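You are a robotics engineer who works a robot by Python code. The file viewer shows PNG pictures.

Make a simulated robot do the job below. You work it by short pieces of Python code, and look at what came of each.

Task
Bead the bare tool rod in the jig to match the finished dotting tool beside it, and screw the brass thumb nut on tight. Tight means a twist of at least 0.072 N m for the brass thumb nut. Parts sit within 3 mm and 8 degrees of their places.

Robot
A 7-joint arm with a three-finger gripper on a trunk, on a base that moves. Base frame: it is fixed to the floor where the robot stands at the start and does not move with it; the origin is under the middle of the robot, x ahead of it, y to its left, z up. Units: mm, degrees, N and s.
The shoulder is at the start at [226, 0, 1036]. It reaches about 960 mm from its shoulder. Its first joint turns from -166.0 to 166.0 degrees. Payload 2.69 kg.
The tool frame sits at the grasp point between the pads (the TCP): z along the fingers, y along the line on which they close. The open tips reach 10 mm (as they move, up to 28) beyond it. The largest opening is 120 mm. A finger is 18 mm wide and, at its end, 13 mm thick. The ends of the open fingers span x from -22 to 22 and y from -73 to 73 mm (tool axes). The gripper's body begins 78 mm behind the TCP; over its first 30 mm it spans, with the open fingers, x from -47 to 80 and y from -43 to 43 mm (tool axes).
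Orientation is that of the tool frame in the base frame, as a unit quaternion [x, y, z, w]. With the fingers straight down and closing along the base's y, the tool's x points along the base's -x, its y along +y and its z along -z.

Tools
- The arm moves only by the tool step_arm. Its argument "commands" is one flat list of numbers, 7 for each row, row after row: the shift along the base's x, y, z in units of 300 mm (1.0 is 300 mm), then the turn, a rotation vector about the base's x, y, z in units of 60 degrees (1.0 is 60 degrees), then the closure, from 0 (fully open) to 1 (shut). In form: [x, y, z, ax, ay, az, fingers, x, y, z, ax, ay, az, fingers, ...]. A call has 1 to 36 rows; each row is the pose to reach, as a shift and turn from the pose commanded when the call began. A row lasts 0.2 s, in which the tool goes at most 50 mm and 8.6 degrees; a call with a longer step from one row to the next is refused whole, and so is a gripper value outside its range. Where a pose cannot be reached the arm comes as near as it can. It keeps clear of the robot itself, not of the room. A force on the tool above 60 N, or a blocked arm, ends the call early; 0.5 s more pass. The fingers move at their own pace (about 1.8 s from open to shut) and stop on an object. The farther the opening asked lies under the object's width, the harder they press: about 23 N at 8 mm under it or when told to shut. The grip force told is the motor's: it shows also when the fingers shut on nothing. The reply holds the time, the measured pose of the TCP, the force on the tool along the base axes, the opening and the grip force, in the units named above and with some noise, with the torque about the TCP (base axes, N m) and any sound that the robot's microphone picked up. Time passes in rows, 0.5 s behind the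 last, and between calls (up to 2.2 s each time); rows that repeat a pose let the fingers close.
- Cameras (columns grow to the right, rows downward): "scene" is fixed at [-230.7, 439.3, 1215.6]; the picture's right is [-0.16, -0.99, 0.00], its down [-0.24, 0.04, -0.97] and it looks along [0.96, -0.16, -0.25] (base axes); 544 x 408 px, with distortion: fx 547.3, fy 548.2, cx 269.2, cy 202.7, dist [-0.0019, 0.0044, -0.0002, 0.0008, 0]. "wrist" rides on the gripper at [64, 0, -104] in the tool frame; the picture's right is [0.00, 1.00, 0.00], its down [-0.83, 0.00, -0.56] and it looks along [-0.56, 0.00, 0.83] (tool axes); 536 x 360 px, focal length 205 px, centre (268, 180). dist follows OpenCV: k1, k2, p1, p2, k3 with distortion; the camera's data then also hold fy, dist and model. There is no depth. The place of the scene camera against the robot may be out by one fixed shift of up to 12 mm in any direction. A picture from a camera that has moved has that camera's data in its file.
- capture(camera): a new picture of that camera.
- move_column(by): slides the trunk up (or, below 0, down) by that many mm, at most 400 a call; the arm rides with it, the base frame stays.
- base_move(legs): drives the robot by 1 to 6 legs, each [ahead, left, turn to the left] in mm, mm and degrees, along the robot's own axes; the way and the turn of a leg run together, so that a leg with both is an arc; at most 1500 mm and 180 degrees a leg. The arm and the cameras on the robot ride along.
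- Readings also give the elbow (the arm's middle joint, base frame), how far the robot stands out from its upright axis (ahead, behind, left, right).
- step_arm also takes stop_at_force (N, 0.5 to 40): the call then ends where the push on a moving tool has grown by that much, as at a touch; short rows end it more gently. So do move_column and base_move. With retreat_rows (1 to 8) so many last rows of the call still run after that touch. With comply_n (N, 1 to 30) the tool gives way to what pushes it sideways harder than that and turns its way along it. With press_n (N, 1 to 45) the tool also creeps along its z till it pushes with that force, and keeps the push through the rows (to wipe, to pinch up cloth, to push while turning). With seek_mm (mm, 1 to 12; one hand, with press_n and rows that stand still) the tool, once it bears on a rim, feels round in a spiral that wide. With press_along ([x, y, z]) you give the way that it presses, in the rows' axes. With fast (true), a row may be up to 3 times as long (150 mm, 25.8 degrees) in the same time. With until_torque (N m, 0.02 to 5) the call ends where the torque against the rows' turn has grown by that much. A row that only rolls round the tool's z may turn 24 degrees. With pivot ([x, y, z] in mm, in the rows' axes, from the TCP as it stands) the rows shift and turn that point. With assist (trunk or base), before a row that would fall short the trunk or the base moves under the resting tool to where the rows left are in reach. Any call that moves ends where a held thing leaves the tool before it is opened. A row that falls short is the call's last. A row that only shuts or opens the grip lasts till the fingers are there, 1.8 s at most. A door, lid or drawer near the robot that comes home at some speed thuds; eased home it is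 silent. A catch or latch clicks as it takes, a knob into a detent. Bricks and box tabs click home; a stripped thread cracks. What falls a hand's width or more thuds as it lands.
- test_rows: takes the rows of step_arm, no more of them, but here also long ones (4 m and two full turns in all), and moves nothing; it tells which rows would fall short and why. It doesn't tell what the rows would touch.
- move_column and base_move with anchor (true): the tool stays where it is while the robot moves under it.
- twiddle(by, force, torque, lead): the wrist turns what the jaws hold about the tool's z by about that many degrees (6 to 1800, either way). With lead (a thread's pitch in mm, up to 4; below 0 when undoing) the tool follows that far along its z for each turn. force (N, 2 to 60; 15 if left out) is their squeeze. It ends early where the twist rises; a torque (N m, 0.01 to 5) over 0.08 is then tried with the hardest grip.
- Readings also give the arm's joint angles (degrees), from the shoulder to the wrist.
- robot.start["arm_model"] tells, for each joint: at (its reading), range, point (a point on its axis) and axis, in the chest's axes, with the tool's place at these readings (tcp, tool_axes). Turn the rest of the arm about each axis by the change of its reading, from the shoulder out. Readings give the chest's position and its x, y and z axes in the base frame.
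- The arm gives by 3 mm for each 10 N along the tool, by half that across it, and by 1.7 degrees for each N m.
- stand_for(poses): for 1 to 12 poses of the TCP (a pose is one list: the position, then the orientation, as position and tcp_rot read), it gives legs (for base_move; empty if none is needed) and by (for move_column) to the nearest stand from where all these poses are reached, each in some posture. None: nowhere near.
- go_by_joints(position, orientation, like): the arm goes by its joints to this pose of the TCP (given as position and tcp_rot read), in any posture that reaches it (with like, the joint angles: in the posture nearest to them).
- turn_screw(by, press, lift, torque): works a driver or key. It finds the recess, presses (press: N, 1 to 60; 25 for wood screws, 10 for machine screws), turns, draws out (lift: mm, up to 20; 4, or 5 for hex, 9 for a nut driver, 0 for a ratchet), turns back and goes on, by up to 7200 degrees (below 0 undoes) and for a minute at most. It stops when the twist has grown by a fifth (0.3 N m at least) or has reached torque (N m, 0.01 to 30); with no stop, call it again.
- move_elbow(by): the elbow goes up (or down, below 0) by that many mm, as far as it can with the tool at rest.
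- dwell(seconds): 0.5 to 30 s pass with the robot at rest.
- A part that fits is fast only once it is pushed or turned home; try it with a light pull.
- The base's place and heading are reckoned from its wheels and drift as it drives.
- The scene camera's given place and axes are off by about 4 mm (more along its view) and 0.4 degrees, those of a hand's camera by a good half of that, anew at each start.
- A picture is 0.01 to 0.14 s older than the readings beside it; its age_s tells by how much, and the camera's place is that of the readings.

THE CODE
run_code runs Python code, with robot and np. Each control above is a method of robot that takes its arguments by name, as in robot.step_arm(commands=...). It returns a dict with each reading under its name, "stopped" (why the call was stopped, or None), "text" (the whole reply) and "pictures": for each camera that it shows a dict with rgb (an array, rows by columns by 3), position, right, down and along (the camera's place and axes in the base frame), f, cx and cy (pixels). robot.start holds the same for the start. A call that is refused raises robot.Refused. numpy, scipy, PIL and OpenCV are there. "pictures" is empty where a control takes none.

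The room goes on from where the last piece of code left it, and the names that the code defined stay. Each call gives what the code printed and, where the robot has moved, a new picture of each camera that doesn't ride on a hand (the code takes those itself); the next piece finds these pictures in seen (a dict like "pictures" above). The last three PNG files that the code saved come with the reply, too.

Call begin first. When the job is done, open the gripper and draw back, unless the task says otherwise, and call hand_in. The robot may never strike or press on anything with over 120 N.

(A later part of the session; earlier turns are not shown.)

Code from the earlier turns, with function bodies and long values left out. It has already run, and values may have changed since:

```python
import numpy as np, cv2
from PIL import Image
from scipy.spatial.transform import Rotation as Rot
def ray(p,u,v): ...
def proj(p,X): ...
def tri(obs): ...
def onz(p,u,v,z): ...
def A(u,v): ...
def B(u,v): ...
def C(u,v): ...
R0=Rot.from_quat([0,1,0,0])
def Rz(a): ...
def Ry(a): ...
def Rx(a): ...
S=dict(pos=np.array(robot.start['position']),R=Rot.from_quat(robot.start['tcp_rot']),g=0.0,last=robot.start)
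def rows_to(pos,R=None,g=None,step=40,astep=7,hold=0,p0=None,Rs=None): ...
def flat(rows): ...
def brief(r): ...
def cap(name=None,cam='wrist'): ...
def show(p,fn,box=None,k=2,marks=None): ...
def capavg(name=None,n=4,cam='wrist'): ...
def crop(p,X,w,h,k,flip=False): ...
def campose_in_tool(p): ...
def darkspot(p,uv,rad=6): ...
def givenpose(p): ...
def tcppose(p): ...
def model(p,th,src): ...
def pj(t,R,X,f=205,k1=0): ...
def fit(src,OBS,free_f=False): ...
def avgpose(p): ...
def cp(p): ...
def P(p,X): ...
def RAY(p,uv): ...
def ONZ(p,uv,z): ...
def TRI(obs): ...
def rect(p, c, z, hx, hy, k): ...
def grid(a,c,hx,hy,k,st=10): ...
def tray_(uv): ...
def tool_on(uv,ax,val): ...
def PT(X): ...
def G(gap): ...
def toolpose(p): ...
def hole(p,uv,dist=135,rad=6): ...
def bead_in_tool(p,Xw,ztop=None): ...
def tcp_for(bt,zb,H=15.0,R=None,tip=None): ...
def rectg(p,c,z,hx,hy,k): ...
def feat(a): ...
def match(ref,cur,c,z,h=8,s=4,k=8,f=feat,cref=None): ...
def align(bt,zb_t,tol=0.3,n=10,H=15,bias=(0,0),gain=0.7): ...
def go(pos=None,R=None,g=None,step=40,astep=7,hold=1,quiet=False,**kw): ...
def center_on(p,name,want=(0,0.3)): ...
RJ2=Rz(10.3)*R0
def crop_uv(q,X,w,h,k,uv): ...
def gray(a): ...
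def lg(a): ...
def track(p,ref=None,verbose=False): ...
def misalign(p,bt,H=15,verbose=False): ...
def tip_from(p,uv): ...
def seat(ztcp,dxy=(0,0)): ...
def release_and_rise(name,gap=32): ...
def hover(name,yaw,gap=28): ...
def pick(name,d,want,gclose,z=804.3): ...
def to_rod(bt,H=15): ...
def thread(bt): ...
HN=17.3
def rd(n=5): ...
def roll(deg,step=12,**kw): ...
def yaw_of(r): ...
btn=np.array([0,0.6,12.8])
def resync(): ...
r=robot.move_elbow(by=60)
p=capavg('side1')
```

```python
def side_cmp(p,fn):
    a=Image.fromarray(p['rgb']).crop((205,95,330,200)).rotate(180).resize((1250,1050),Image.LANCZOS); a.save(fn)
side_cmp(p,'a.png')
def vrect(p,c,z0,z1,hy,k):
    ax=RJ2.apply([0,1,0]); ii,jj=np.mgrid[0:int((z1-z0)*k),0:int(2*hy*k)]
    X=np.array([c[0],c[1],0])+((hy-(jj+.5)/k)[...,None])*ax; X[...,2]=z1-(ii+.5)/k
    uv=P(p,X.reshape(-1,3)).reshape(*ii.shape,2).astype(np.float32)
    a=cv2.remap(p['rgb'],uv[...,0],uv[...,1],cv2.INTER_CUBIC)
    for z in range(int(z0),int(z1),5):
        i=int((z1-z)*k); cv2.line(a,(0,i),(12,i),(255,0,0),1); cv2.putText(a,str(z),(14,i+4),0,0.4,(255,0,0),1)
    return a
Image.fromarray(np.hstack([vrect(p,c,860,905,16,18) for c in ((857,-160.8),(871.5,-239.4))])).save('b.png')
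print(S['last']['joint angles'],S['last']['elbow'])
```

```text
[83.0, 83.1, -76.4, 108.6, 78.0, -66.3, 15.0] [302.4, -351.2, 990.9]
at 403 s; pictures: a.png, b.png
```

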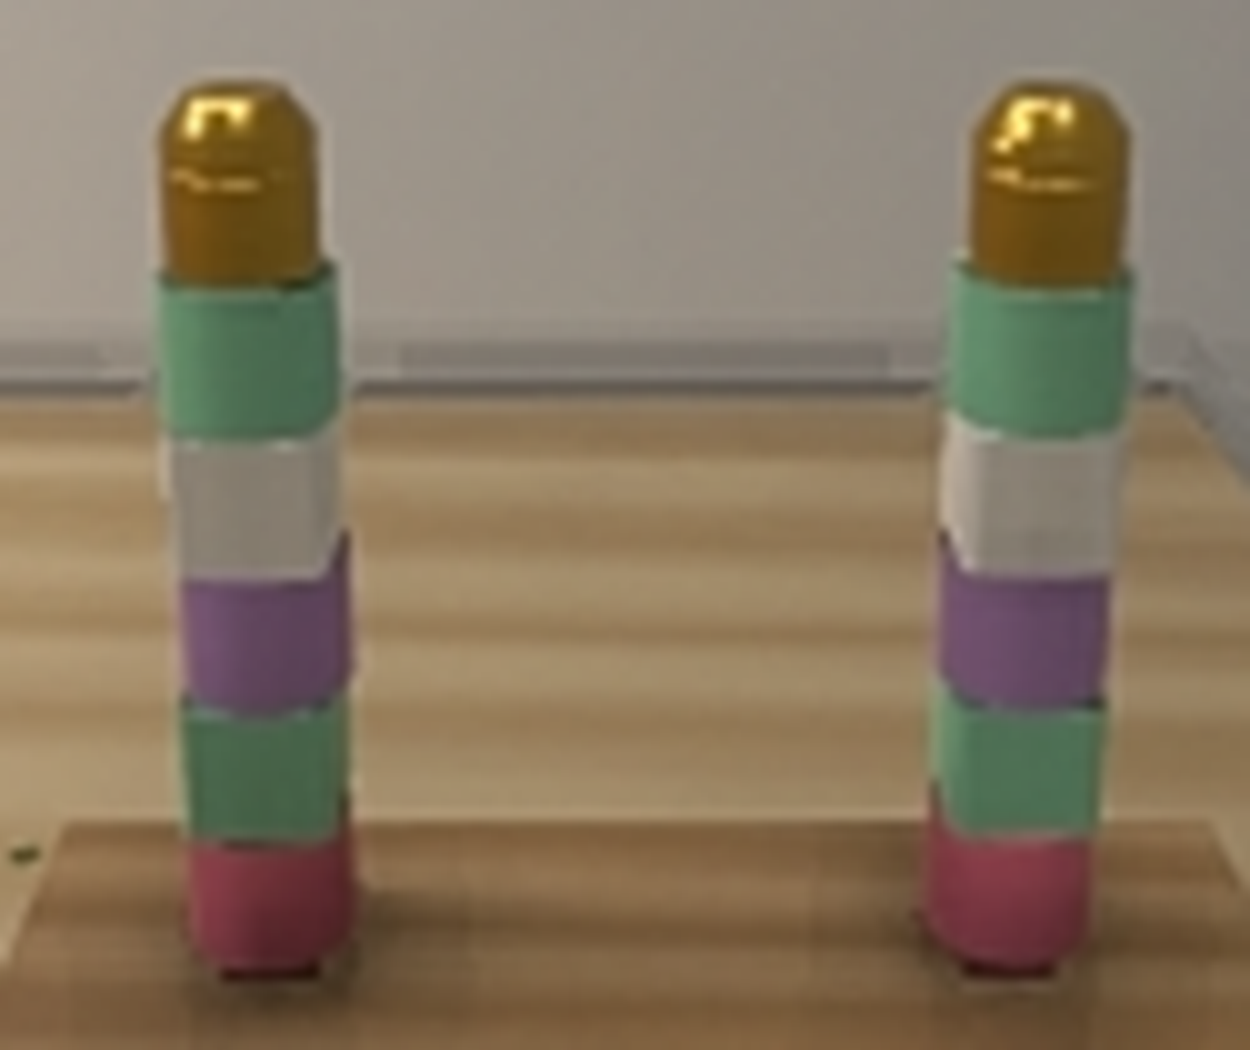

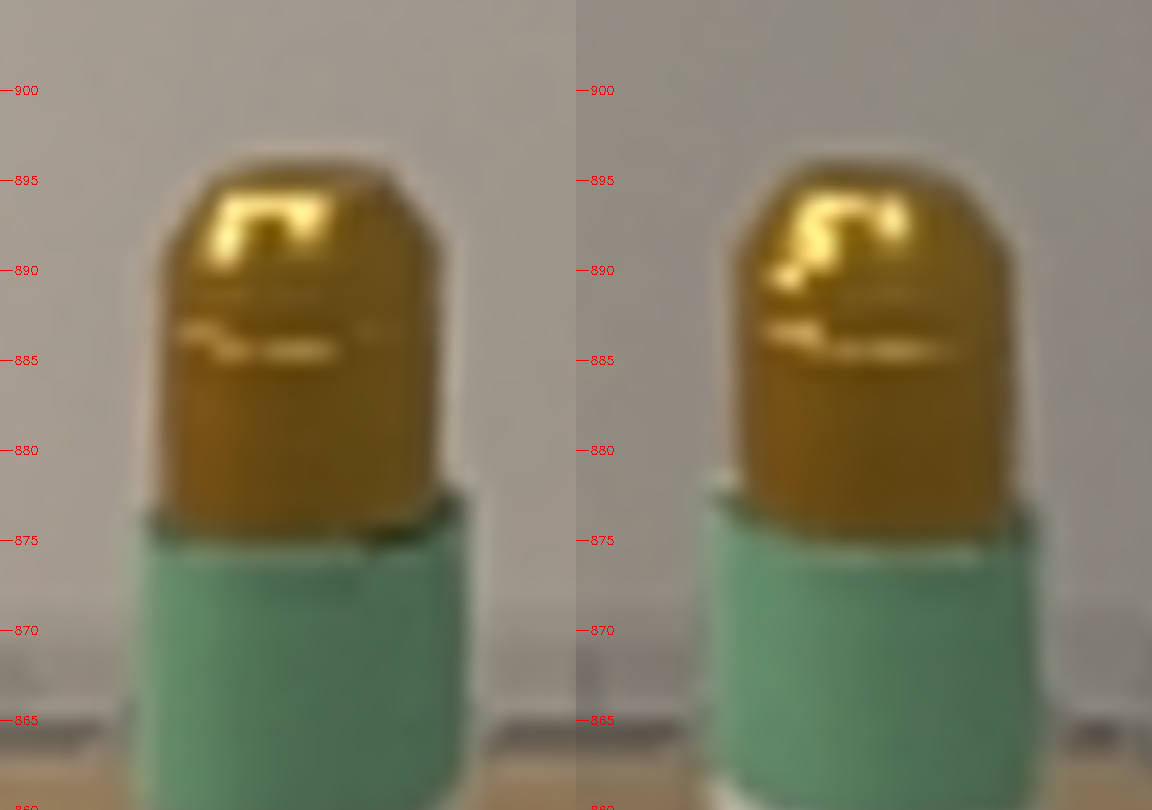

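```python
go((790,-200,950),R=RJ2,step=20,hold=1)
go((858,-161,950),g=G(27),hold=3)
print(S['last']['joint angles'],S['last']['elbow'])
r=go((858,-161,915),step=8,hold=2,stop_at_force=3)
p,ok=align(btn,884,tol=0.6,n=5,H=HN,gain=0.6)
r=go(S['pos']+[0,0,-7],step=2,hold=2,stop_at_force=3)
p=capavg('n13'); print(misalign(p,btn,HN),toolpose(p)[0]); show(p,'a.png',(215,90,325,190),8,marks=[PT((0,0.9,13))])
rd(8)
```

```text
t 404.7 pos [788.1, -200.0, 950.6] rot [-0.091, 0.996, 0.001, 0.0] F [-0.5, -0.1, 0.2] M [0.02, 0.0, -0.02] gap 120.2 gf 0.0 stop None
t 406.2 pos [857.1, -159.8, 947.8] rot [-0.089, 0.996, 0.001, -0.002] F [0.4, 0.5, 0.9] M [0.01, 0.0, -0.04] gap 27.0 gf 0.0 stop None
[42.1, 102.2, -82.8, 54.3, 96.0, -103.1, 3.4] [510.3, -211.5, 1099.6]
t 408.1 pos [856.5, -159.8, 914.9] rot [-0.089, 0.996, 0.001, -0.002] F [0.1, 0.4, 0.3] M [0.03, 0.06, 0.01] gap 27.0 gf 0.0 stop None
 it 0 err [ 0.42 -1.34] zb 883.95 q 4 cmd [ 858. -161.  915.]
 it 1 err [ 0.64 -0.4 ] zb 884.22 q 4 cmd [ 858.25 -161.81  915.  ]
 it 2 err [-0.41 -0.18] zb 884.04 q 4 cmd [ 858.63 -162.04  915.  ]
t 411.1 pos [856.7, -160.6, 908.8] rot [-0.089, 0.996, 0.001, -0.002] F [0.6, 0.6, 0.1] M [0.02, 0.03, 0.02] gap 27.0 gf 0.1 stop None
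(array([-0.36283602, -0.32796898]), np.float64(876.7865506945229), 4, array([-0.57132375,  0.90329912,  1.41263289])) [ 856.87379532 -160.236575    908.29792632]
pos [856.7, -160.6, 908.8] [-0.089, 0.996, 0.001, -0.002] F [-0.01  0.08  0.11] M [-0.011  0.01  -0.01 ] sdM [0.014 0.017 0.015] gap 27.0
at 415 s; pictures: scene, a.png
```

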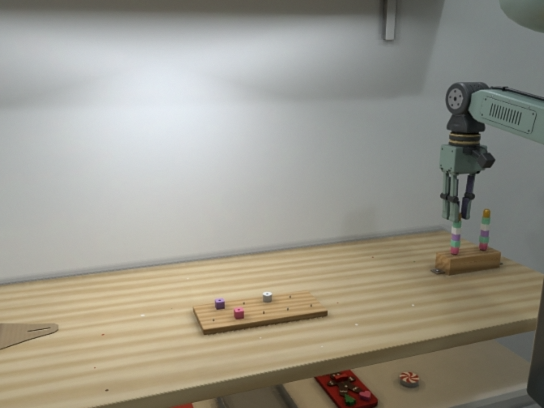

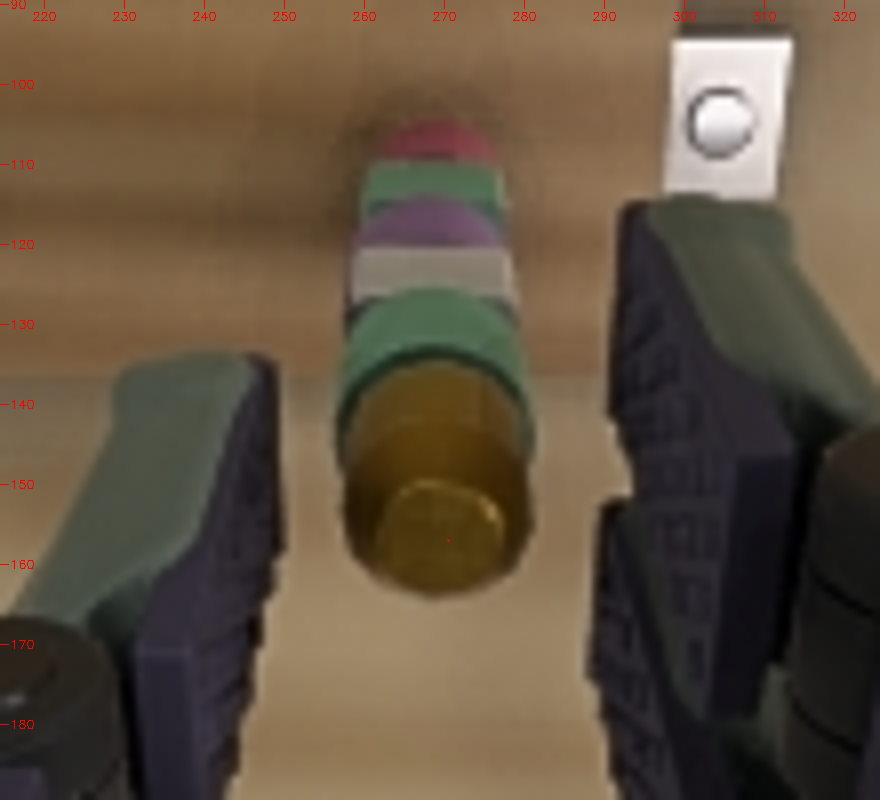

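```python
go(S['pos']+[0,-0.4,-0.6],hold=1)
go(g=G(19),hold=1,quiet=True); go(g=G(6),hold=3)
def tq(n=6):
    F=[];Mo=[]
    for _ in range(n):
        r=robot.dwell(seconds=0.5); F.append(r['force']); Mo.append(r['moment'])
    S['last']=r; F=np.mean(F,0); Mo=np.mean(Mo,0)
    print('yaw %.1f'%yaw_of(r),'pos',r['position'],'F',F.round(1),'M',Mo.round(3),'gap',r['finger_gap'],r['gripper_force'])
    return Mo[2]
def step_roll(deg,n=1,**kw):
    pv=S['R'].apply([0.1,0.7,0])
    rows=[[0,0,0,0,0,-deg*k/n/60,S['g']] for k in range(1,n+1)]; rows+=[rows[-1]]
    r=robot.step_arm(commands=flat(rows),pivot=[float(pv[0]),float(pv[1]),0.0],**kw)
    S['R']=Rz(-deg)*S['R']; S['pos']=S['pos']+pv-Rz(-deg).apply(pv); S['last']=r
    if r['stopped']: print(r['stopped'])
    for ln in r['text'].split('\n'):
        if ln.split(':')[0] not in ('clock','position','tcp_rot','force','mean force','moment','finger_gap','gripper_force','joint angles','elbow',"joints allow a turn about the tool's z of",'trunk travel left (down, up)','robot x, y, heading','stands out','chest position','chest axes'): print('  !!',ln)
    return r
m=tq(8)
for i in range(10):
    step_roll(2 if i<3 else 4,n=2); m=tq(6)
    if m>0.06: break
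p=capavg('n14'); show(p,'a.png',(215,90,325,190),8)
```

```text
t 415.7 pos [857.9, -161.1, 907.1] rot [-0.089, 0.996, 0.001, -0.002] F [-0.9, -1.4, 0.3] M [0.0, -0.03, 0.01] gap 27.0 gf 0.0 stop None
t 417.9 pos [857.9, -161.3, 906.9] rot [-0.089, 0.996, 0.001, -0.002] F [-1.2, 0.0, -0.1] M [-0.01, 0.02, 0.03] gap 15.0 gf 17.5 stop None
yaw 10.2 pos [857.9, -161.2, 906.9] F [ 0.1 -0.2  0.2] M [-0.035  0.009  0.001] gap 15.0 17.9
yaw 8.5 pos [857.6, -162.5, 907.4] F [ 0.2 -0.1 -0.1] M [ 0.002 -0.005  0.008] gap 15.0 17.5
yaw 6.4 pos [857.9, -162.0, 908.6] F [-0.1  0.   0. ] M [0.005 0.005 0.013] gap 14.9 17.5
yaw 4.2 pos [856.7, -160.9, 907.4] F [ 0.1 -0.1  0. ] M [-0.002 -0.01   0.017] gap 14.9 17.4
yaw 0.3 pos [857.0, -161.9, 907.5] F [ 0.2  0.5 -0.3] M [0.013 0.017 0.008] gap 14.9 17.6
yaw -3.4 pos [857.0, -161.9, 907.2] F [-0.3  0.4  0. ] M [-0.008  0.007  0.022] gap 14.9 17.8
yaw -7.6 pos [856.6, -162.0, 908.0] F [-0.2 -0.2 -0. ] M [-0.01   0.022 -0.015] gap 14.9 17.4
yaw -11.5 pos [856.1, -162.1, 907.1] F [0.3 0.6 0.3] M [0.037 0.01  0.005] gap 14.9 17.8
yaw -15.5 pos [856.2, -162.1, 906.9] F [-0.1  0.2 -0. ] M [0.01  0.003 0.012] gap 14.9 17.5
yaw -19.7 pos [858.1, -162.5, 908.8] F [-0.  -0.1 -0.4] M [-0.003  0.02   0.002] gap 14.9 17.3
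yaw -23.5 pos [856.7, -162.0, 907.4] F [0.3 0.1 0.3] M [-0.012 -0.037  0.005] gap 14.9 17.7
at 461 s; pictures: scene, a.png
```

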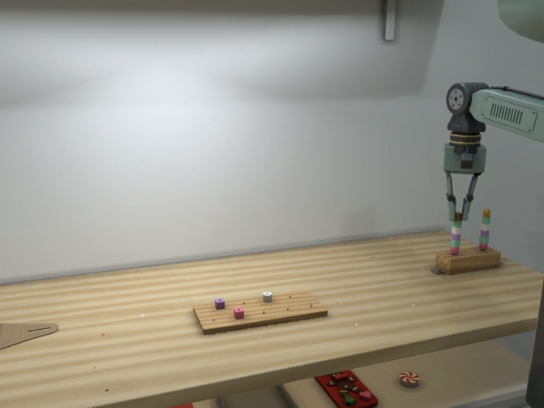

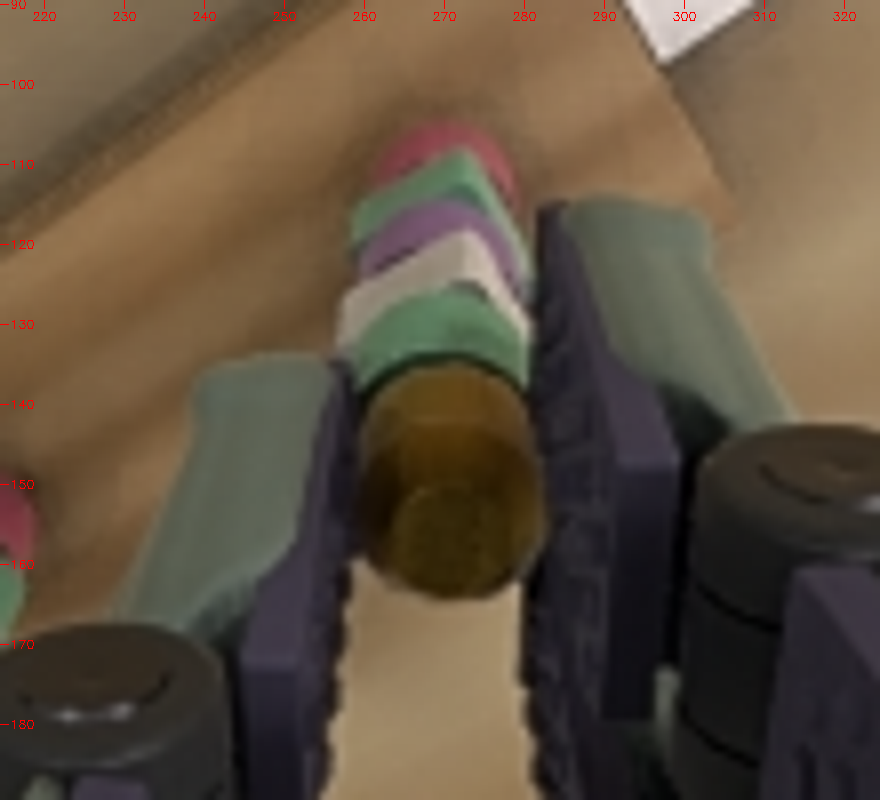

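```python
def turn_on(total,chunk=18,lim=0.035):
    done=0
    while done<total:
        r=step_roll(chunk,n=int(chunk/2),until_torque=0.055); done+=chunk
        if r['stopped']:
            S['R']=Rot.from_quat(r['tcp_rot'])
        m=tq(4)
        if m>lim:
            m=tq(8)
            if m>lim: return m
    return m
m=turn_on(108)
print(S['last']['joint angles'])
p=capavg('n15'); show(p,'a.png',(215,90,325,190),8)
```

```text
yaw -41.6 pos [856.8, -162.0, 907.2] F [0.4 0.4 0.5] M [0.015 0.017 0.018] gap 14.9 17.2
yaw -59.6 pos [857.1, -162.0, 906.6] F [-0.4  0.3 -0. ] M [0.025 0.01  0.02 ] gap 14.9 17.4
yaw -77.7 pos [855.9, -161.9, 907.5] F [-0.   1.  -0.1] M [ 0.082 -0.018  0.025] gap 14.9 17.5
yaw -95.5 pos [856.2, -161.9, 907.7] F [-0.8  0.5  0.2] M [ 0.048  0.152 -0.015] gap 14.9 17.0
yaw -113.7 pos [857.5, -160.6, 907.5] F [ 0.2 -0.2 -0.2] M [ 0.005 -0.015  0.005] gap 14.9 16.9
yaw -131.6 pos [856.6, -161.0, 907.1] F [ 0.4 -0.3 -0.2] M [-0.01   0.005  0.   ] gap 14.9 16.9
[44.5, 101.7, -88.8, 59.1, 99.5, -96.6, 147.0]
at 487 s; pictures: scene, a.png
```

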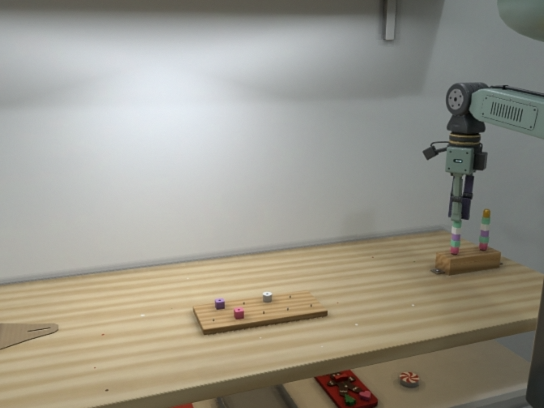

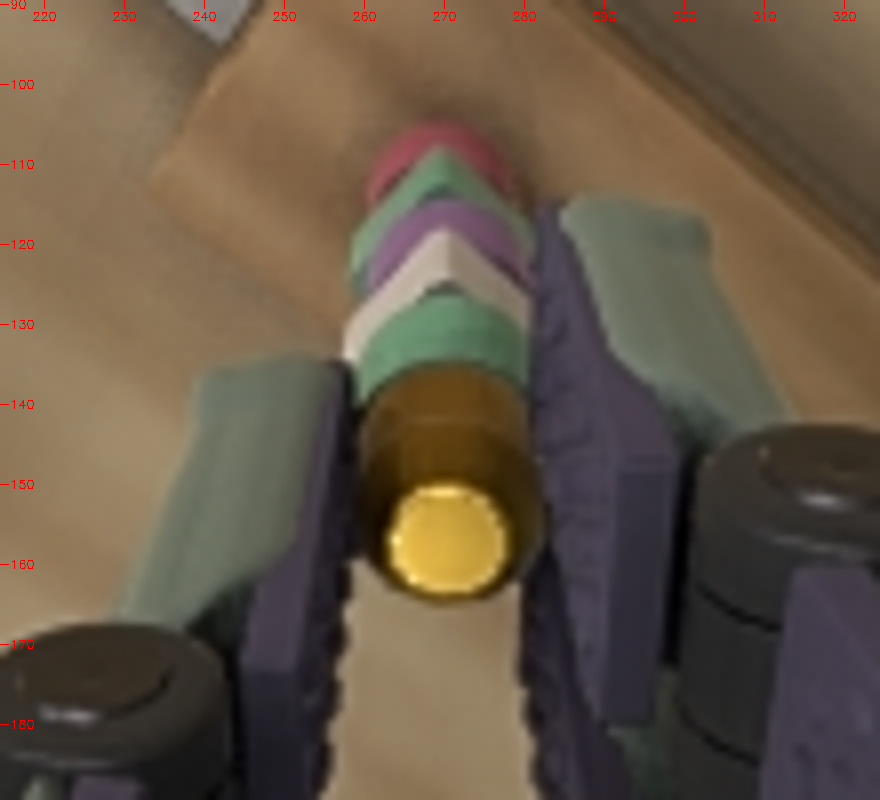

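```python
def regrip(yaw=10.3,z=907.3):
    go(g=G(27),hold=2,quiet=True)
    y0=yaw_of(S['last'])
    while abs(yaw-y0)>1e-3:
        dy=np.clip(yaw-y0,-150,150); y0+=dy
        go(R=Rz(y0)*R0,hold=2,quiet=True)
    if abs(yaw-10.3)<1:
        p,ok=align(btn,876.3,tol=0.6,n=5,H=HN,gain=0.6)
        show(p,'b.png',(215,90,325,190),8,marks=[PT((0,0.9,13))])
    brief(S['last'])
    go(g=G(19),hold=1,quiet=True); go(g=G(6),hold=3)
regrip()
m=tq(6)
m=turn_on(144)
print(S['last']['joint angles'])
p=capavg('n16'); show(p,'a.png',(215,90,325,190),8)
```

```text
it 0 err [-0.42 -0.22] zb 876.65 q 4 cmd [ 857.82 -161.38  907.4 ]
t 493.2 pos [856.1, -162.7, 908.0] rot [-0.091, 0.996, 0.001, -0.002] F [-0.2, -0.4, -0.7] M [0.01, 0.0, 0.0] gap 27.3 gf 0.0 stop None
t 495.4 pos [856.1, -162.8, 907.6] rot [-0.09, 0.996, 0.001, -0.002] F [0.6, 0.4, 0.6] M [-0.02, -0.01, 0.01] gap 14.6 gf 16.8 stop None
yaw 10.3 pos [856.1, -162.8, 907.6] F [0.1 0.  0.1] M [-0.003  0.002 -0.007] gap 14.6 17.2
yaw -7.7 pos [856.7, -161.3, 908.6] F [ 0.  -0.6  0.1] M [-0.01  0.01  0.03] gap 14.6 17.1
yaw -25.7 pos [855.6, -161.4, 906.8] F [0.1 0.  0. ] M [0.008 0.005 0.01 ] gap 14.6 17.5
yaw -43.4 pos [854.9, -161.2, 907.7] F [ 0.3  0.4 -0.1] M [0.007 0.002 0.012] gap 14.6 17.1
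yaw -61.8 pos [854.1, -161.1, 907.6] F [1.1 0.7 0.3] M [ 0.09  -0.137  0.008] gap 14.6 17.7
yaw -79.6 pos [855.2, -160.8, 907.0] F [0.1 0.6 0. ] M [0.008 0.017 0.005] gap 14.6 17.0
yaw -97.5 pos [855.2, -160.6, 906.9] F [ 1.  -0.2 -0.3] M [ 0.015 -0.098  0.002] gap 14.6 17.3
yaw -115.7 pos [857.7, -160.6, 906.5] F [-0.1 -0.2 -0. ] M [0.032 0.005 0.008] gap 14.6 17.1
yaw -133.5 pos [855.6, -159.0, 907.2] F [ 0.   1.  -0.1] M [ 0.112 -0.008  0.005] gap 14.6 17.7
[44.4, 99.5, -85.8, 59.5, 96.0, -98.3, 149.4]
at 532 s; pictures: scene, b.png, a.png
```

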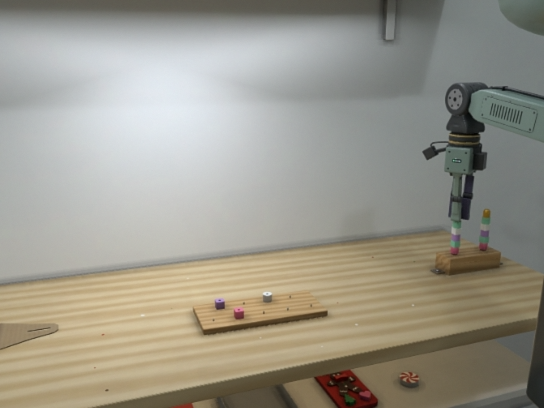

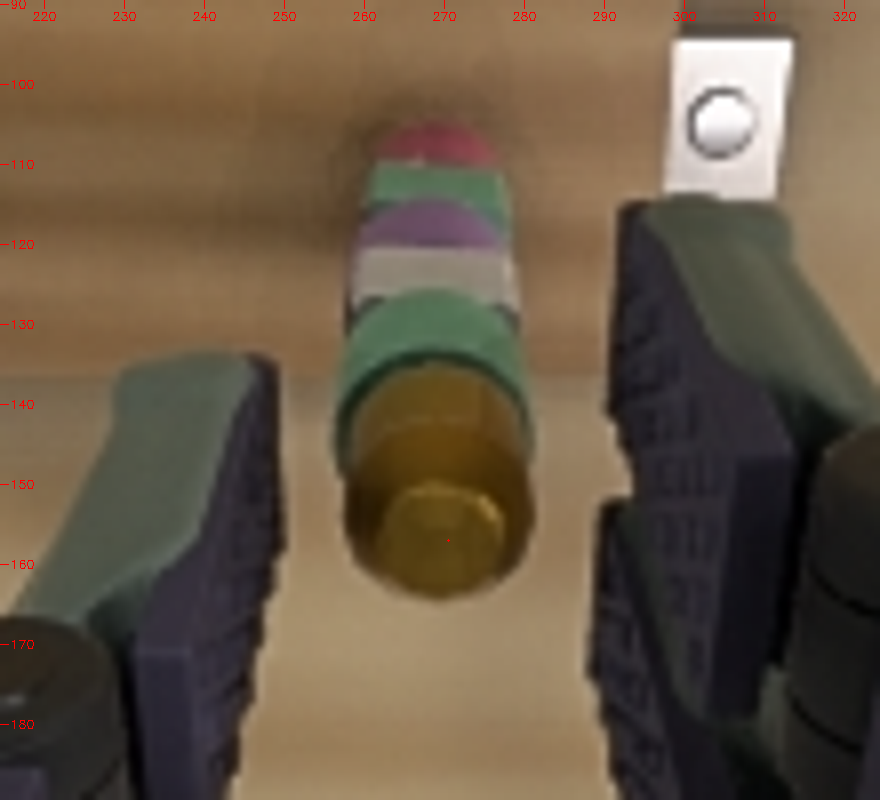

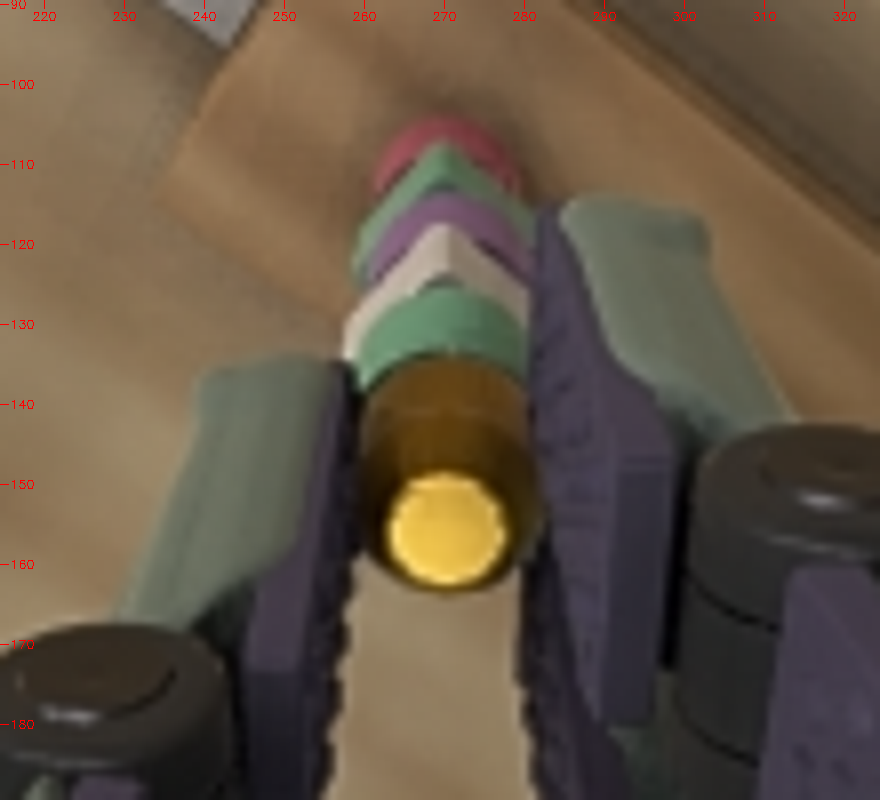

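```python
p0=capavg('pl0'); s0=capavg('s0',n=6,cam='scene')
r=go(S['pos']+[0,0,4],step=0.5,hold=2,stop_at_force=4); tq(4)
p1=capavg('pl1'); s1=capavg('s1',n=6,cam='scene')
r=go(S['pos']+[0,0,-6],step=0.4,hold=2,stop_at_force=3); tq(4)
p2=capavg('pl2'); s2=capavg('s2',n=6,cam='scene')
def cr(p,box,k): return np.array(Image.fromarray(p['rgb']).crop(box).resize(((box[2]-box[0])*k,(box[3]-box[1])*k),Image.BICUBIC))
Image.fromarray(np.hstack([cr(q,(250,95,290,170),11) for q in (p0,p1,p2)])).save('a.png')
Image.fromarray(np.hstack([cr(q,(443,205,470,262),15) for q in (s0,s1,s2)])).save('b.png')
```

```text
t 534.4 pos [856.3, -160.2, 911.7] rot [0.919, 0.395, 0.001, 0.003] F [0.8, 0.7, -0.2] M [0.0, -0.03, 0.03] gap 14.6 gf 17.1 stop None
yaw -133.5 pos [856.3, -160.2, 911.7] F [ 0.4  0.  -0.6] M [ 0.027 -0.012  0.01 ] gap 14.6 17.4
t 540.2 pos [854.9, -160.6, 907.4] rot [0.919, 0.395, 0.002, 0.003] F [0.1, -0.2, 0.3] M [0.03, 0.0, 0.04] gap 14.6 gf 16.7 stop stopped in row 17: the force on the tool changed by as much as was asked; the commanded pose now lies on the row's line, as far along as the tool got
yaw -133.5 pos [854.9, -160.6, 907.4] F [0.5 0.2 0. ] M [ 0.02  -0.042  0.022] gap 14.6 17.6
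at 542 s; pictures: scene, a.png, b.png
```

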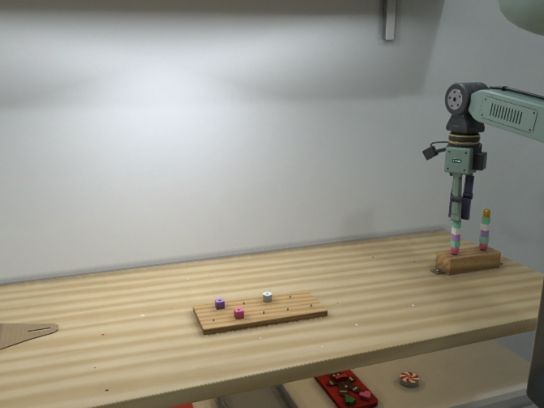

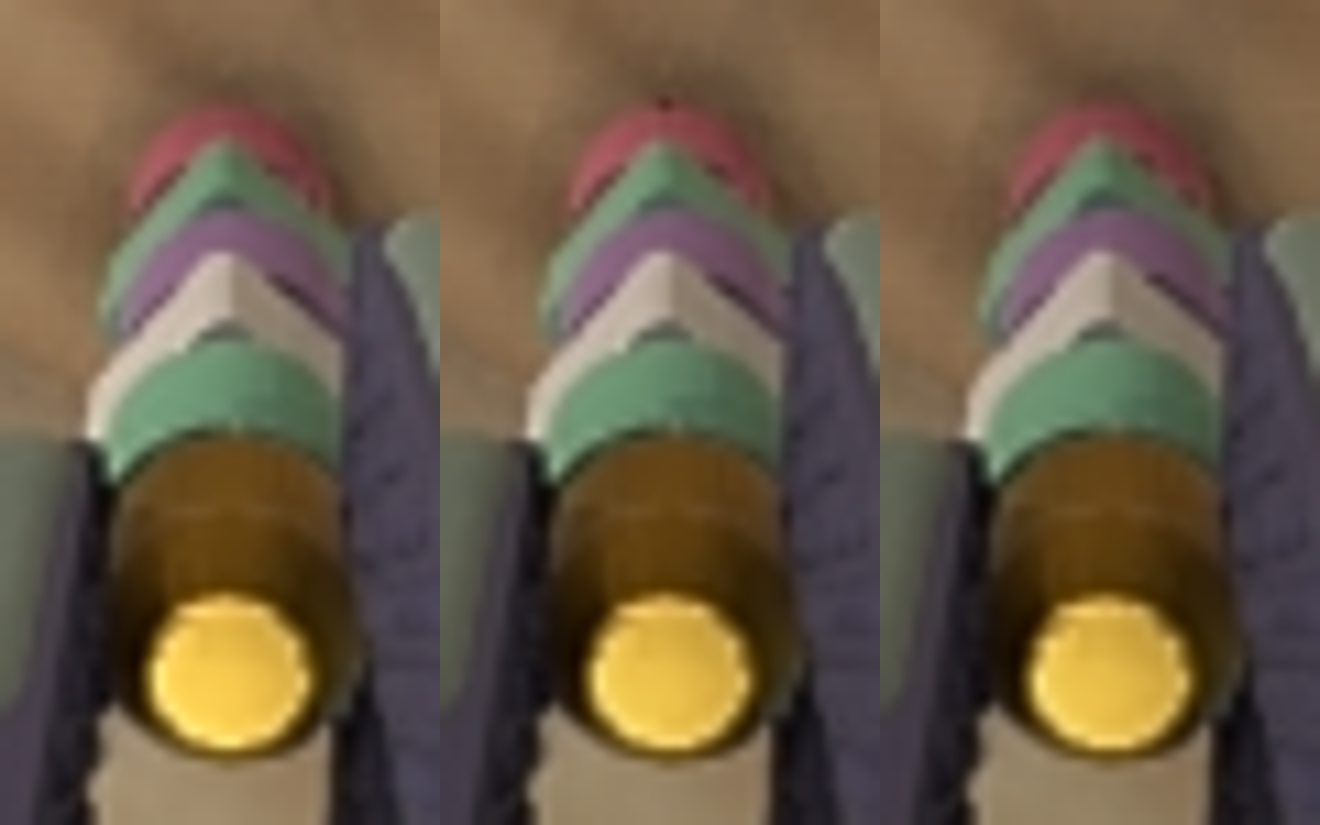

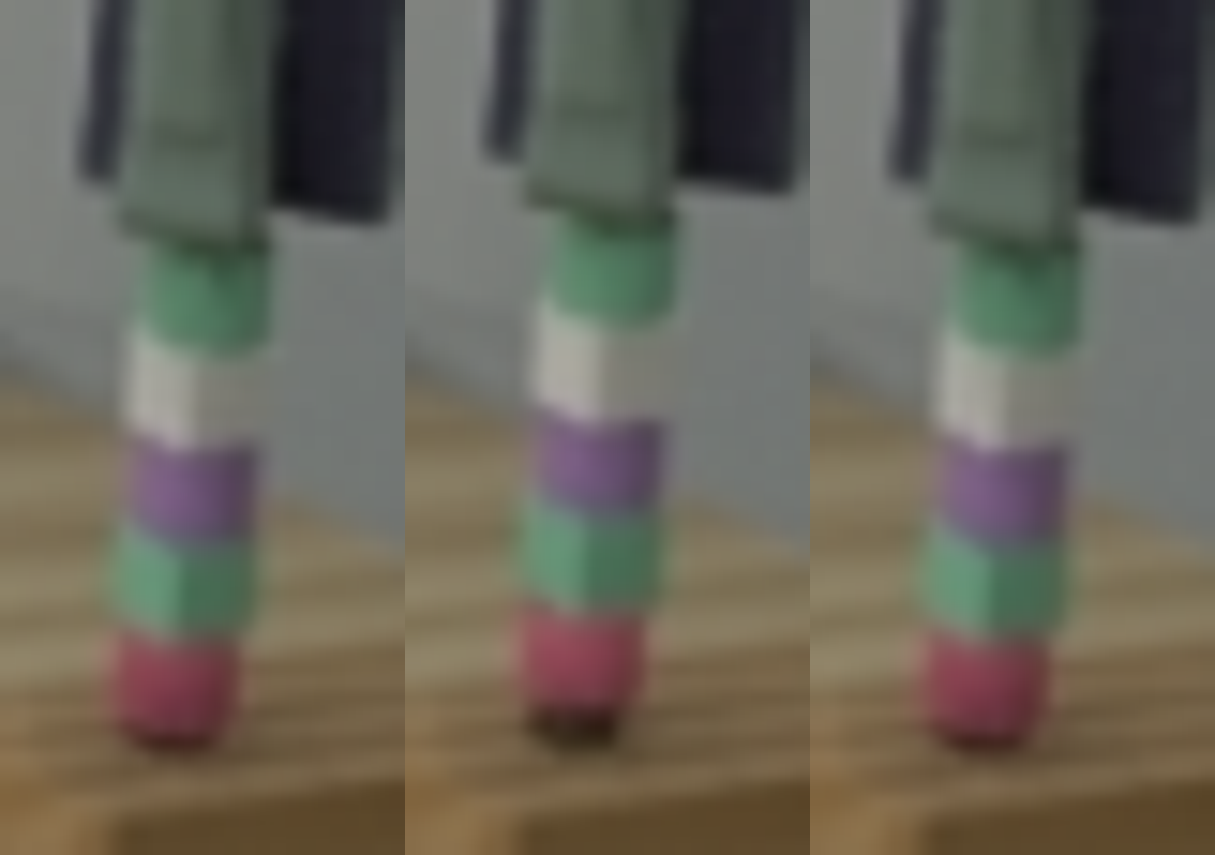

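```python
for k in range(2):
    regrip()
    m=turn_on(144)
    if m>0.035: break
print(S['last']['joint angles'])
p=capavg('n17'); show(p,'a.png',(215,90,325,190),8)
```

```text
it 0 err [ 0.47 -1.63] zb 875.89 q 4 cmd [ 857.02 -160.3   907.4 ]
 it 1 err [ 0.44 -0.73] zb 875.88 q 4 cmd [ 857.3  -161.28  907.4 ]
 it 2 err [-0.17 -0.51] zb 875.99 q 4 cmd [ 857.57 -161.72  907.4 ]
t 549.5 pos [856.4, -160.8, 906.8] rot [-0.091, 0.996, 0.003, 0.0] F [0.0, 0.9, 0.1] M [-0.01, -0.03, 0.01] gap 26.8 gf 0.0 stop None
t 551.7 pos [856.5, -160.7, 906.7] rot [-0.091, 0.996, 0.003, 0.0] F [0.7, 0.1, -0.8] M [0.01, 0.01, 0.0] gap 15.7 gf 19.8 stop None
yaw -7.5 pos [855.9, -161.2, 907.3] F [-0.2  0.1  0.2] M [-0.01  -0.005  0.012] gap 15.7 19.4
yaw -25.3 pos [855.5, -161.1, 907.3] F [ 0.4  0.2 -0.1] M [-0.008  0.005  0.012] gap 15.7 20.1
yaw -43.5 pos [856.0, -161.1, 907.4] F [ 0.7 -0.6  0.2] M [-0.01  -0.017  0.003] gap 15.7 20.0
yaw -61.8 pos [855.7, -160.3, 906.3] F [0.6 0.6 0.6] M [ 0.012 -0.112  0.023] gap 15.7 19.9
yaw -79.7 pos [856.0, -160.6, 906.3] F [ 0.3  0.3 -0.4] M [ 0.023 -0.015  0.015] gap 15.7 19.9
yaw -97.5 pos [855.3, -160.3, 907.3] F [ 1.3 -0.   0.2] M [ 0.02  -0.14   0.035] gap 15.7 19.6
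yaw -115.4 pos [855.5, -160.5, 906.6] F [ 0.1 -0.4 -0. ] M [ 0.003  0.    -0.003] gap 15.7 19.4
yaw -133.7 pos [855.8, -161.0, 906.6] F [0.2 0.8 0. ] M [0.09  0.02  0.005] gap 15.7 19.6
 it 0 err [ 0.68 -1.49] zb 875.69 q 4 cmd [ 856.77 -160.64  907.4 ]
 it 1 err [ 0.35 -1.18] zb 875.99 q 4 cmd [ 857.18 -161.53  907.4 ]
 it 2 err [ 0.53 -0.08] zb 876.06 q 4 cmd [ 857.39 -162.24  907.4 ]
t 592.3 pos [856.4, -162.2, 907.2] rot [-0.092, 0.996, 0.004, -0.001] F [0.0, 0.0, -0.8] M [0.04, 0.01, 0.0] gap 26.8 gf 0.1 stop None
t 594.5 pos [856.4, -162.2, 907.1] rot [-0.092, 0.996, 0.004, -0.001] F [-0.3, 0.0, -0.1] M [-0.03, 0.0, 0.0] gap 16.0 gf 21.9 stop None
yaw -7.5 pos [856.8, -162.2, 907.0] F [0.1 0.  0.5] M [-0.018 -0.01   0.023] gap 16.0 22.3
yaw -25.3 pos [856.7, -162.3, 907.0] F [-0.6  0.1 -0.3] M [-0.015  0.012  0.012] gap 16.0 22.4
yaw -43.3 pos [855.6, -162.5, 907.1] F [-0.3  0.4  0. ] M [ 0.01  -0.012  0.002] gap 16.0 22.0
yaw -61.6 pos [856.1, -161.0, 907.4] F [ 0.   0.1 -0.2] M [0.018 0.01  0.023] gap 16.0 22.2
yaw -79.4 pos [854.1, -161.0, 908.0] F [0.3 0.3 0.3] M [0.015 0.02  0.01 ] gap 16.0 22.1
yaw -97.5 pos [855.5, -161.5, 907.9] F [ 0.2  0.1 -0.4] M [ 0.008 -0.005  0.038] gap 16.0 21.9
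yaw -97.5 pos [855.5, -161.5, 907.9] F [ 0.2 -0.3  0.3] M [0.002 0.009 0.014] gap 16.0 22.1
yaw -115.3 pos [855.4, -161.1, 907.8] F [ 0.4  0.2 -0. ] M [-0.002  0.015  0.028] gap 16.0 21.5
yaw -133.6 pos [855.8, -161.2, 906.8] F [-0.1 -0.  -0.1] M [0.003 0.    0.048] gap 16.0 21.6
yaw -133.6 pos [855.8, -161.2, 906.8] F [-0.   0.6  0. ] M [0.001 0.031 0.023] gap 16.0 21.7
[44.4, 98.6, -84.3, 59.3, 94.7, -99.2, 149.3]
at 641 s; pictures: scene, b.png, a.png
```

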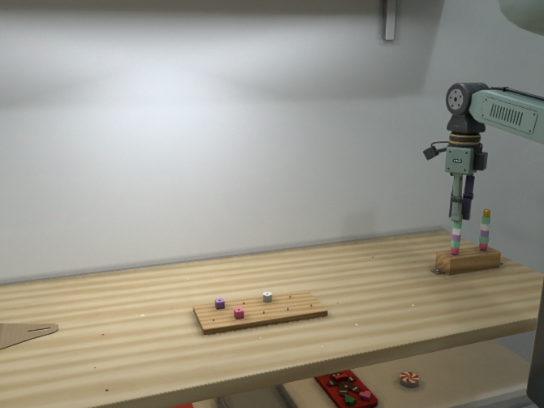

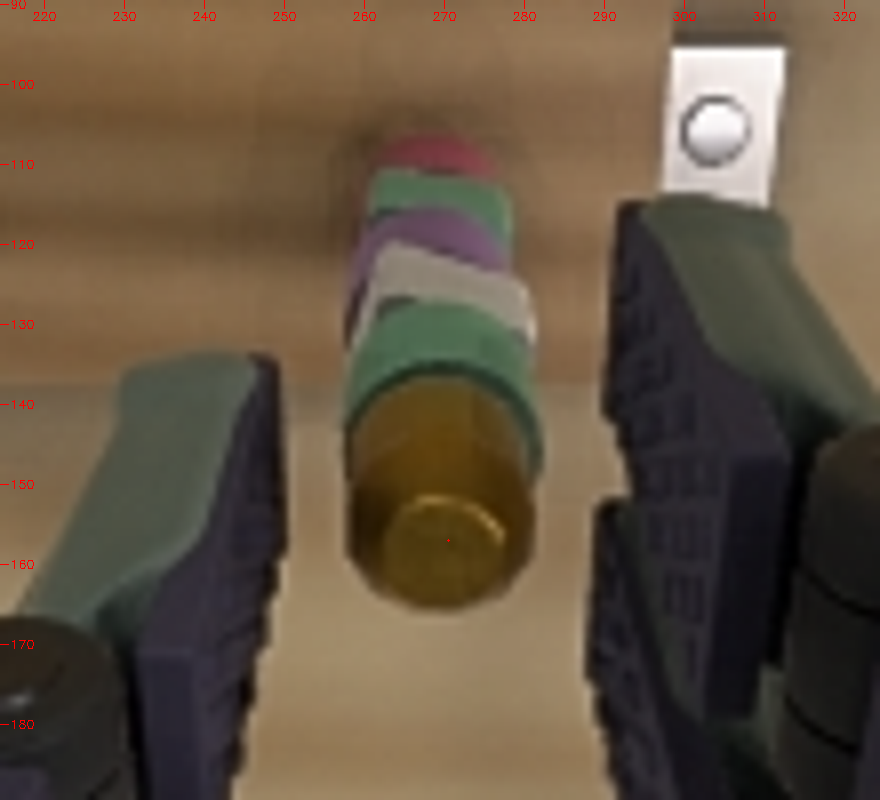

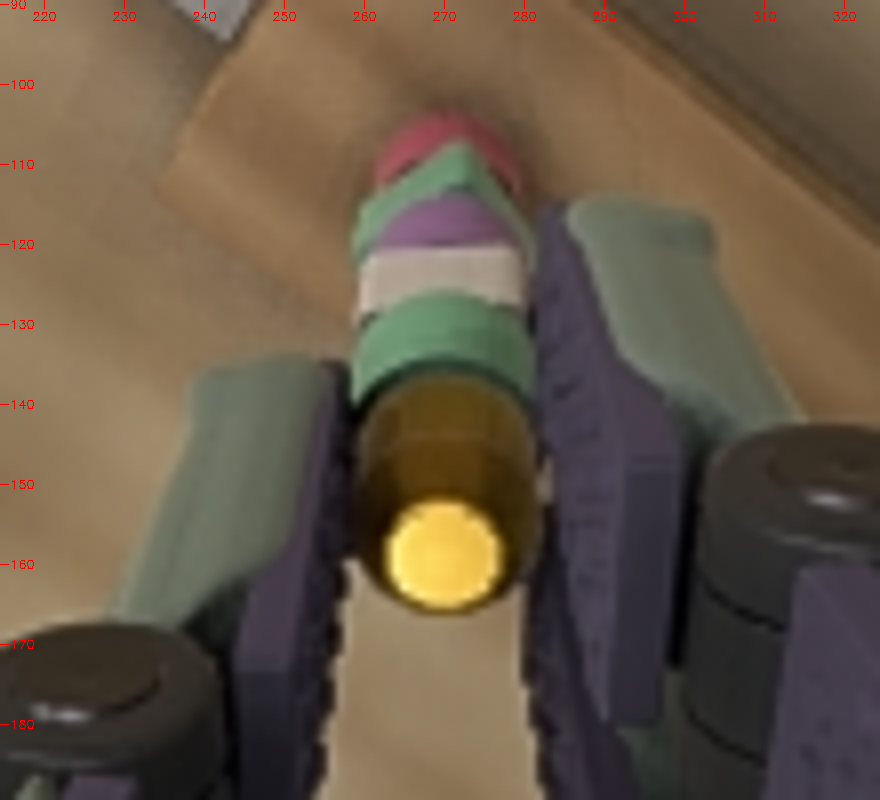

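```python
regrip()
pics=[]
for i in range(12):
    r=step_roll(10,n=5,until_torque=0.07)
    if r['stopped']: S['R']=Rot.from_quat(r['tcp_rot'])
    m=tq(8); pics.append(capavg(n=2))
    if m>0.05 or r['stopped']: break
Image.fromarray(np.vstack([np.hstack([cr(q,(250,95,290,150),6) for q in (pics+[pics[-1]]*12)[j:j+6]]) for j in (0,6)])).save('a.png')
```

```text
it 0 err [ 0.75 -1.22] zb 875.73 q 4 cmd [ 856.59 -161.16  907.4 ]
 it 1 err [ 0.87 -0.27] zb 875.66 q 4 cmd [ 857.04 -161.89  907.4 ]
 it 2 err [ 0.88 -0.29] zb 875.68 q 4 cmd [ 857.56 -162.05  907.4 ]
 it 3 err [-0.43  0.24] zb 875.86 q 4 cmd [ 858.09 -162.22  907.4 ]
t 649.7 pos [857.3, -160.4, 907.4] rot [-0.092, 0.996, 0.004, -0.002] F [-0.9, 0.2, 0.2] M [0.02, -0.03, 0.04] gap 26.8 gf 0.0 stop None
t 651.9 pos [857.3, -160.4, 907.4] rot [-0.092, 0.996, 0.004, -0.002] F [-0.3, 0.4, -0.6] M [0.02, -0.02, -0.05] gap 15.6 gf 19.9 stop None
yaw 0.7 pos [857.4, -159.9, 907.3] F [-0.  -1.6  0.5] M [-0.155  0.022  0.015] gap 15.6 19.7
yaw -9.6 pos [857.1, -160.0, 907.4] F [ 0.1 -0.3 -0. ] M [ 0.008 -0.001  0.025] gap 15.6 19.4
yaw -19.5 pos [857.8, -162.2, 906.2] F [ 0.7 -0.5  2.6] M [ 0.01  -0.015  0.01 ] gap 15.6 19.1
stopped in row 4: the torque grew by the amount asked; the commanded pose is now the measured one
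  !! stopped in row 4: the torque grew by the amount asked; the commanded pose is now the measured one
yaw -25.8 pos [856.9, -161.7, 906.4] F [ 0.6 -0.  -0.1] M [0.002 0.004 0.028] gap 15.6 19.4
at 677 s; pictures: scene, b.png, a.png
```

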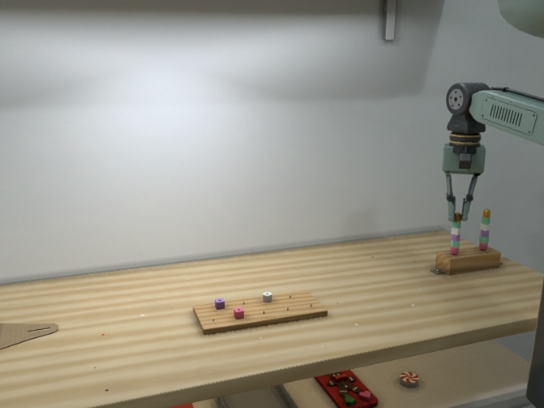

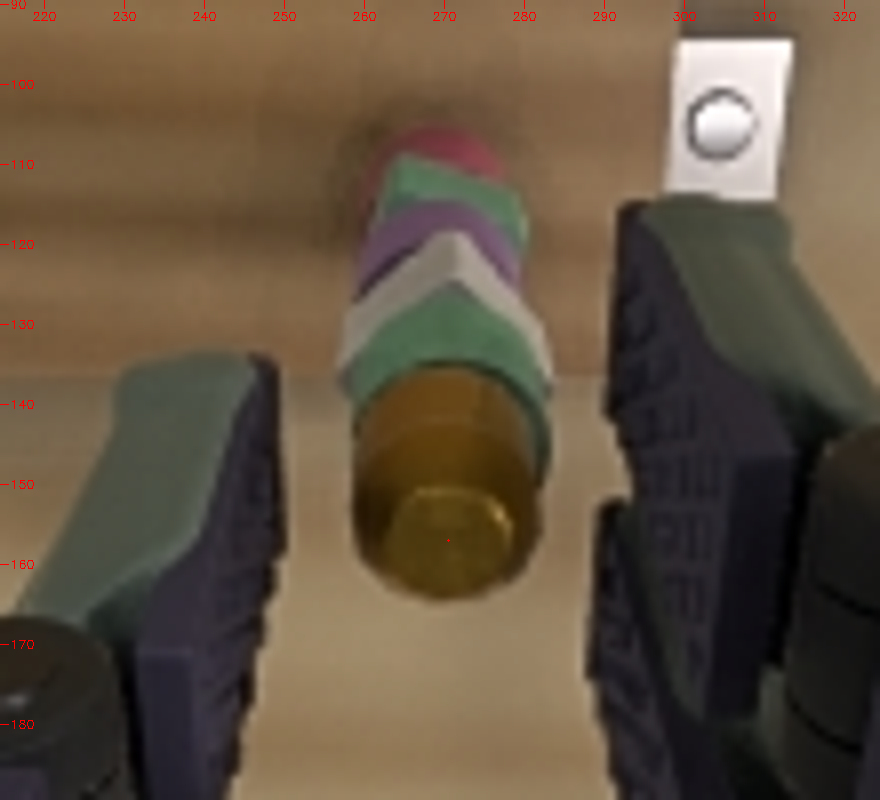

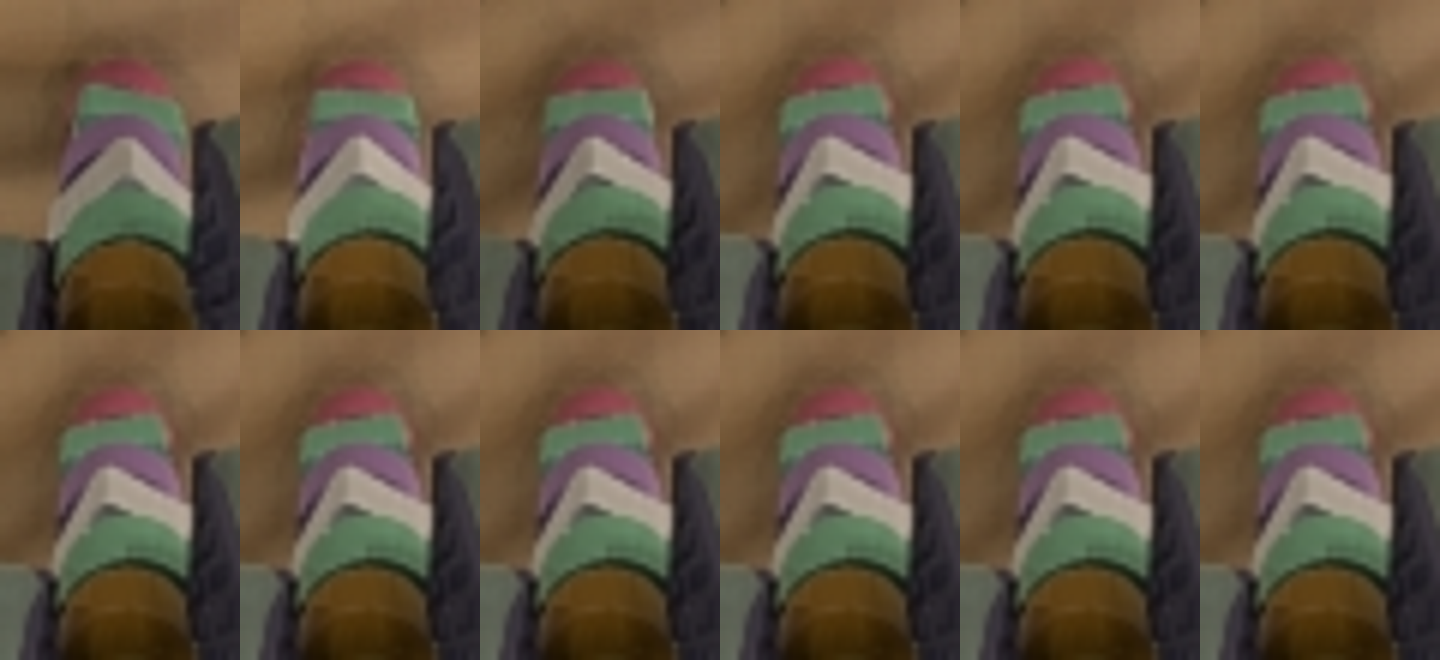

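```python
S['pos']=np.array(S['last']['position']); S['R']=Rot.from_quat(S['last']['tcp_rot'])
pics=[]
for i in range(12):
    r=step_roll(3,n=3)
    m=tq(8); pics.append(capavg(n=2))
    if m>0.06: break
Image.fromarray(np.vstack([np.hstack([cr(q,(250,95,290,150),6) for q in (pics+[pics[-1]]*12)[j:j+6]]) for j in (0,6)])).save('a.png')
```

```text
yaw -28.9 pos [856.9, -161.7, 906.4] F [ 0.1 -0.  -0. ] M [ 0.01  -0.002  0.018] gap 15.6 19.0
yaw -31.9 pos [856.9, -161.7, 906.4] F [-0.1 -0.3 -0.4] M [-0.     0.005  0.028] gap 15.6 19.3
yaw -34.9 pos [856.9, -161.7, 906.4] F [ 0.2 -0.2 -0.1] M [-0.004 -0.008  0.039] gap 15.6 19.1
yaw -37.9 pos [856.9, -161.7, 906.4] F [ 0. -0. -0.] M [0.005 0.001 0.026] gap 15.6 19.3
yaw -40.9 pos [857.0, -161.7, 906.4] F [ 0.3 -0.1 -0.1] M [-0.006 -0.002  0.04 ] gap 15.6 19.1
yaw -43.9 pos [856.6, -161.6, 906.4] F [ 0.  -0.1  0.4] M [-0.006  0.001  0.036] gap 15.6 19.7
yaw -46.9 pos [856.6, -161.5, 906.4] F [ 0.3 -0.2  0.3] M [-0.004  0.001  0.029] gap 15.6 19.1
yaw -49.8 pos [856.7, -161.5, 906.4] F [0.2 0.1 0.1] M [-0.005  0.005  0.034] gap 15.6 18.9
yaw -52.8 pos [856.7, -161.6, 906.4] F [0.  0.  0.1] M [-0.008  0.005  0.039] gap 15.6 19.3
yaw -55.9 pos [856.8, -161.6, 906.4] F [-0.1 -0.1  0. ] M [-0.001 -0.011  0.045] gap 15.6 19.2
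yaw -58.8 pos [857.2, -162.0, 906.7] F [ 0.1 -0.6 -0.1] M [-0.041  0.02   0.038] gap 15.6 19.5
yaw -62.0 pos [857.2, -162.0, 906.7] F [ 0.1 -0.  -0. ] M [0.011 0.01  0.044] gap 15.6 18.7
at 737 s; pictures: scene, a.png
```

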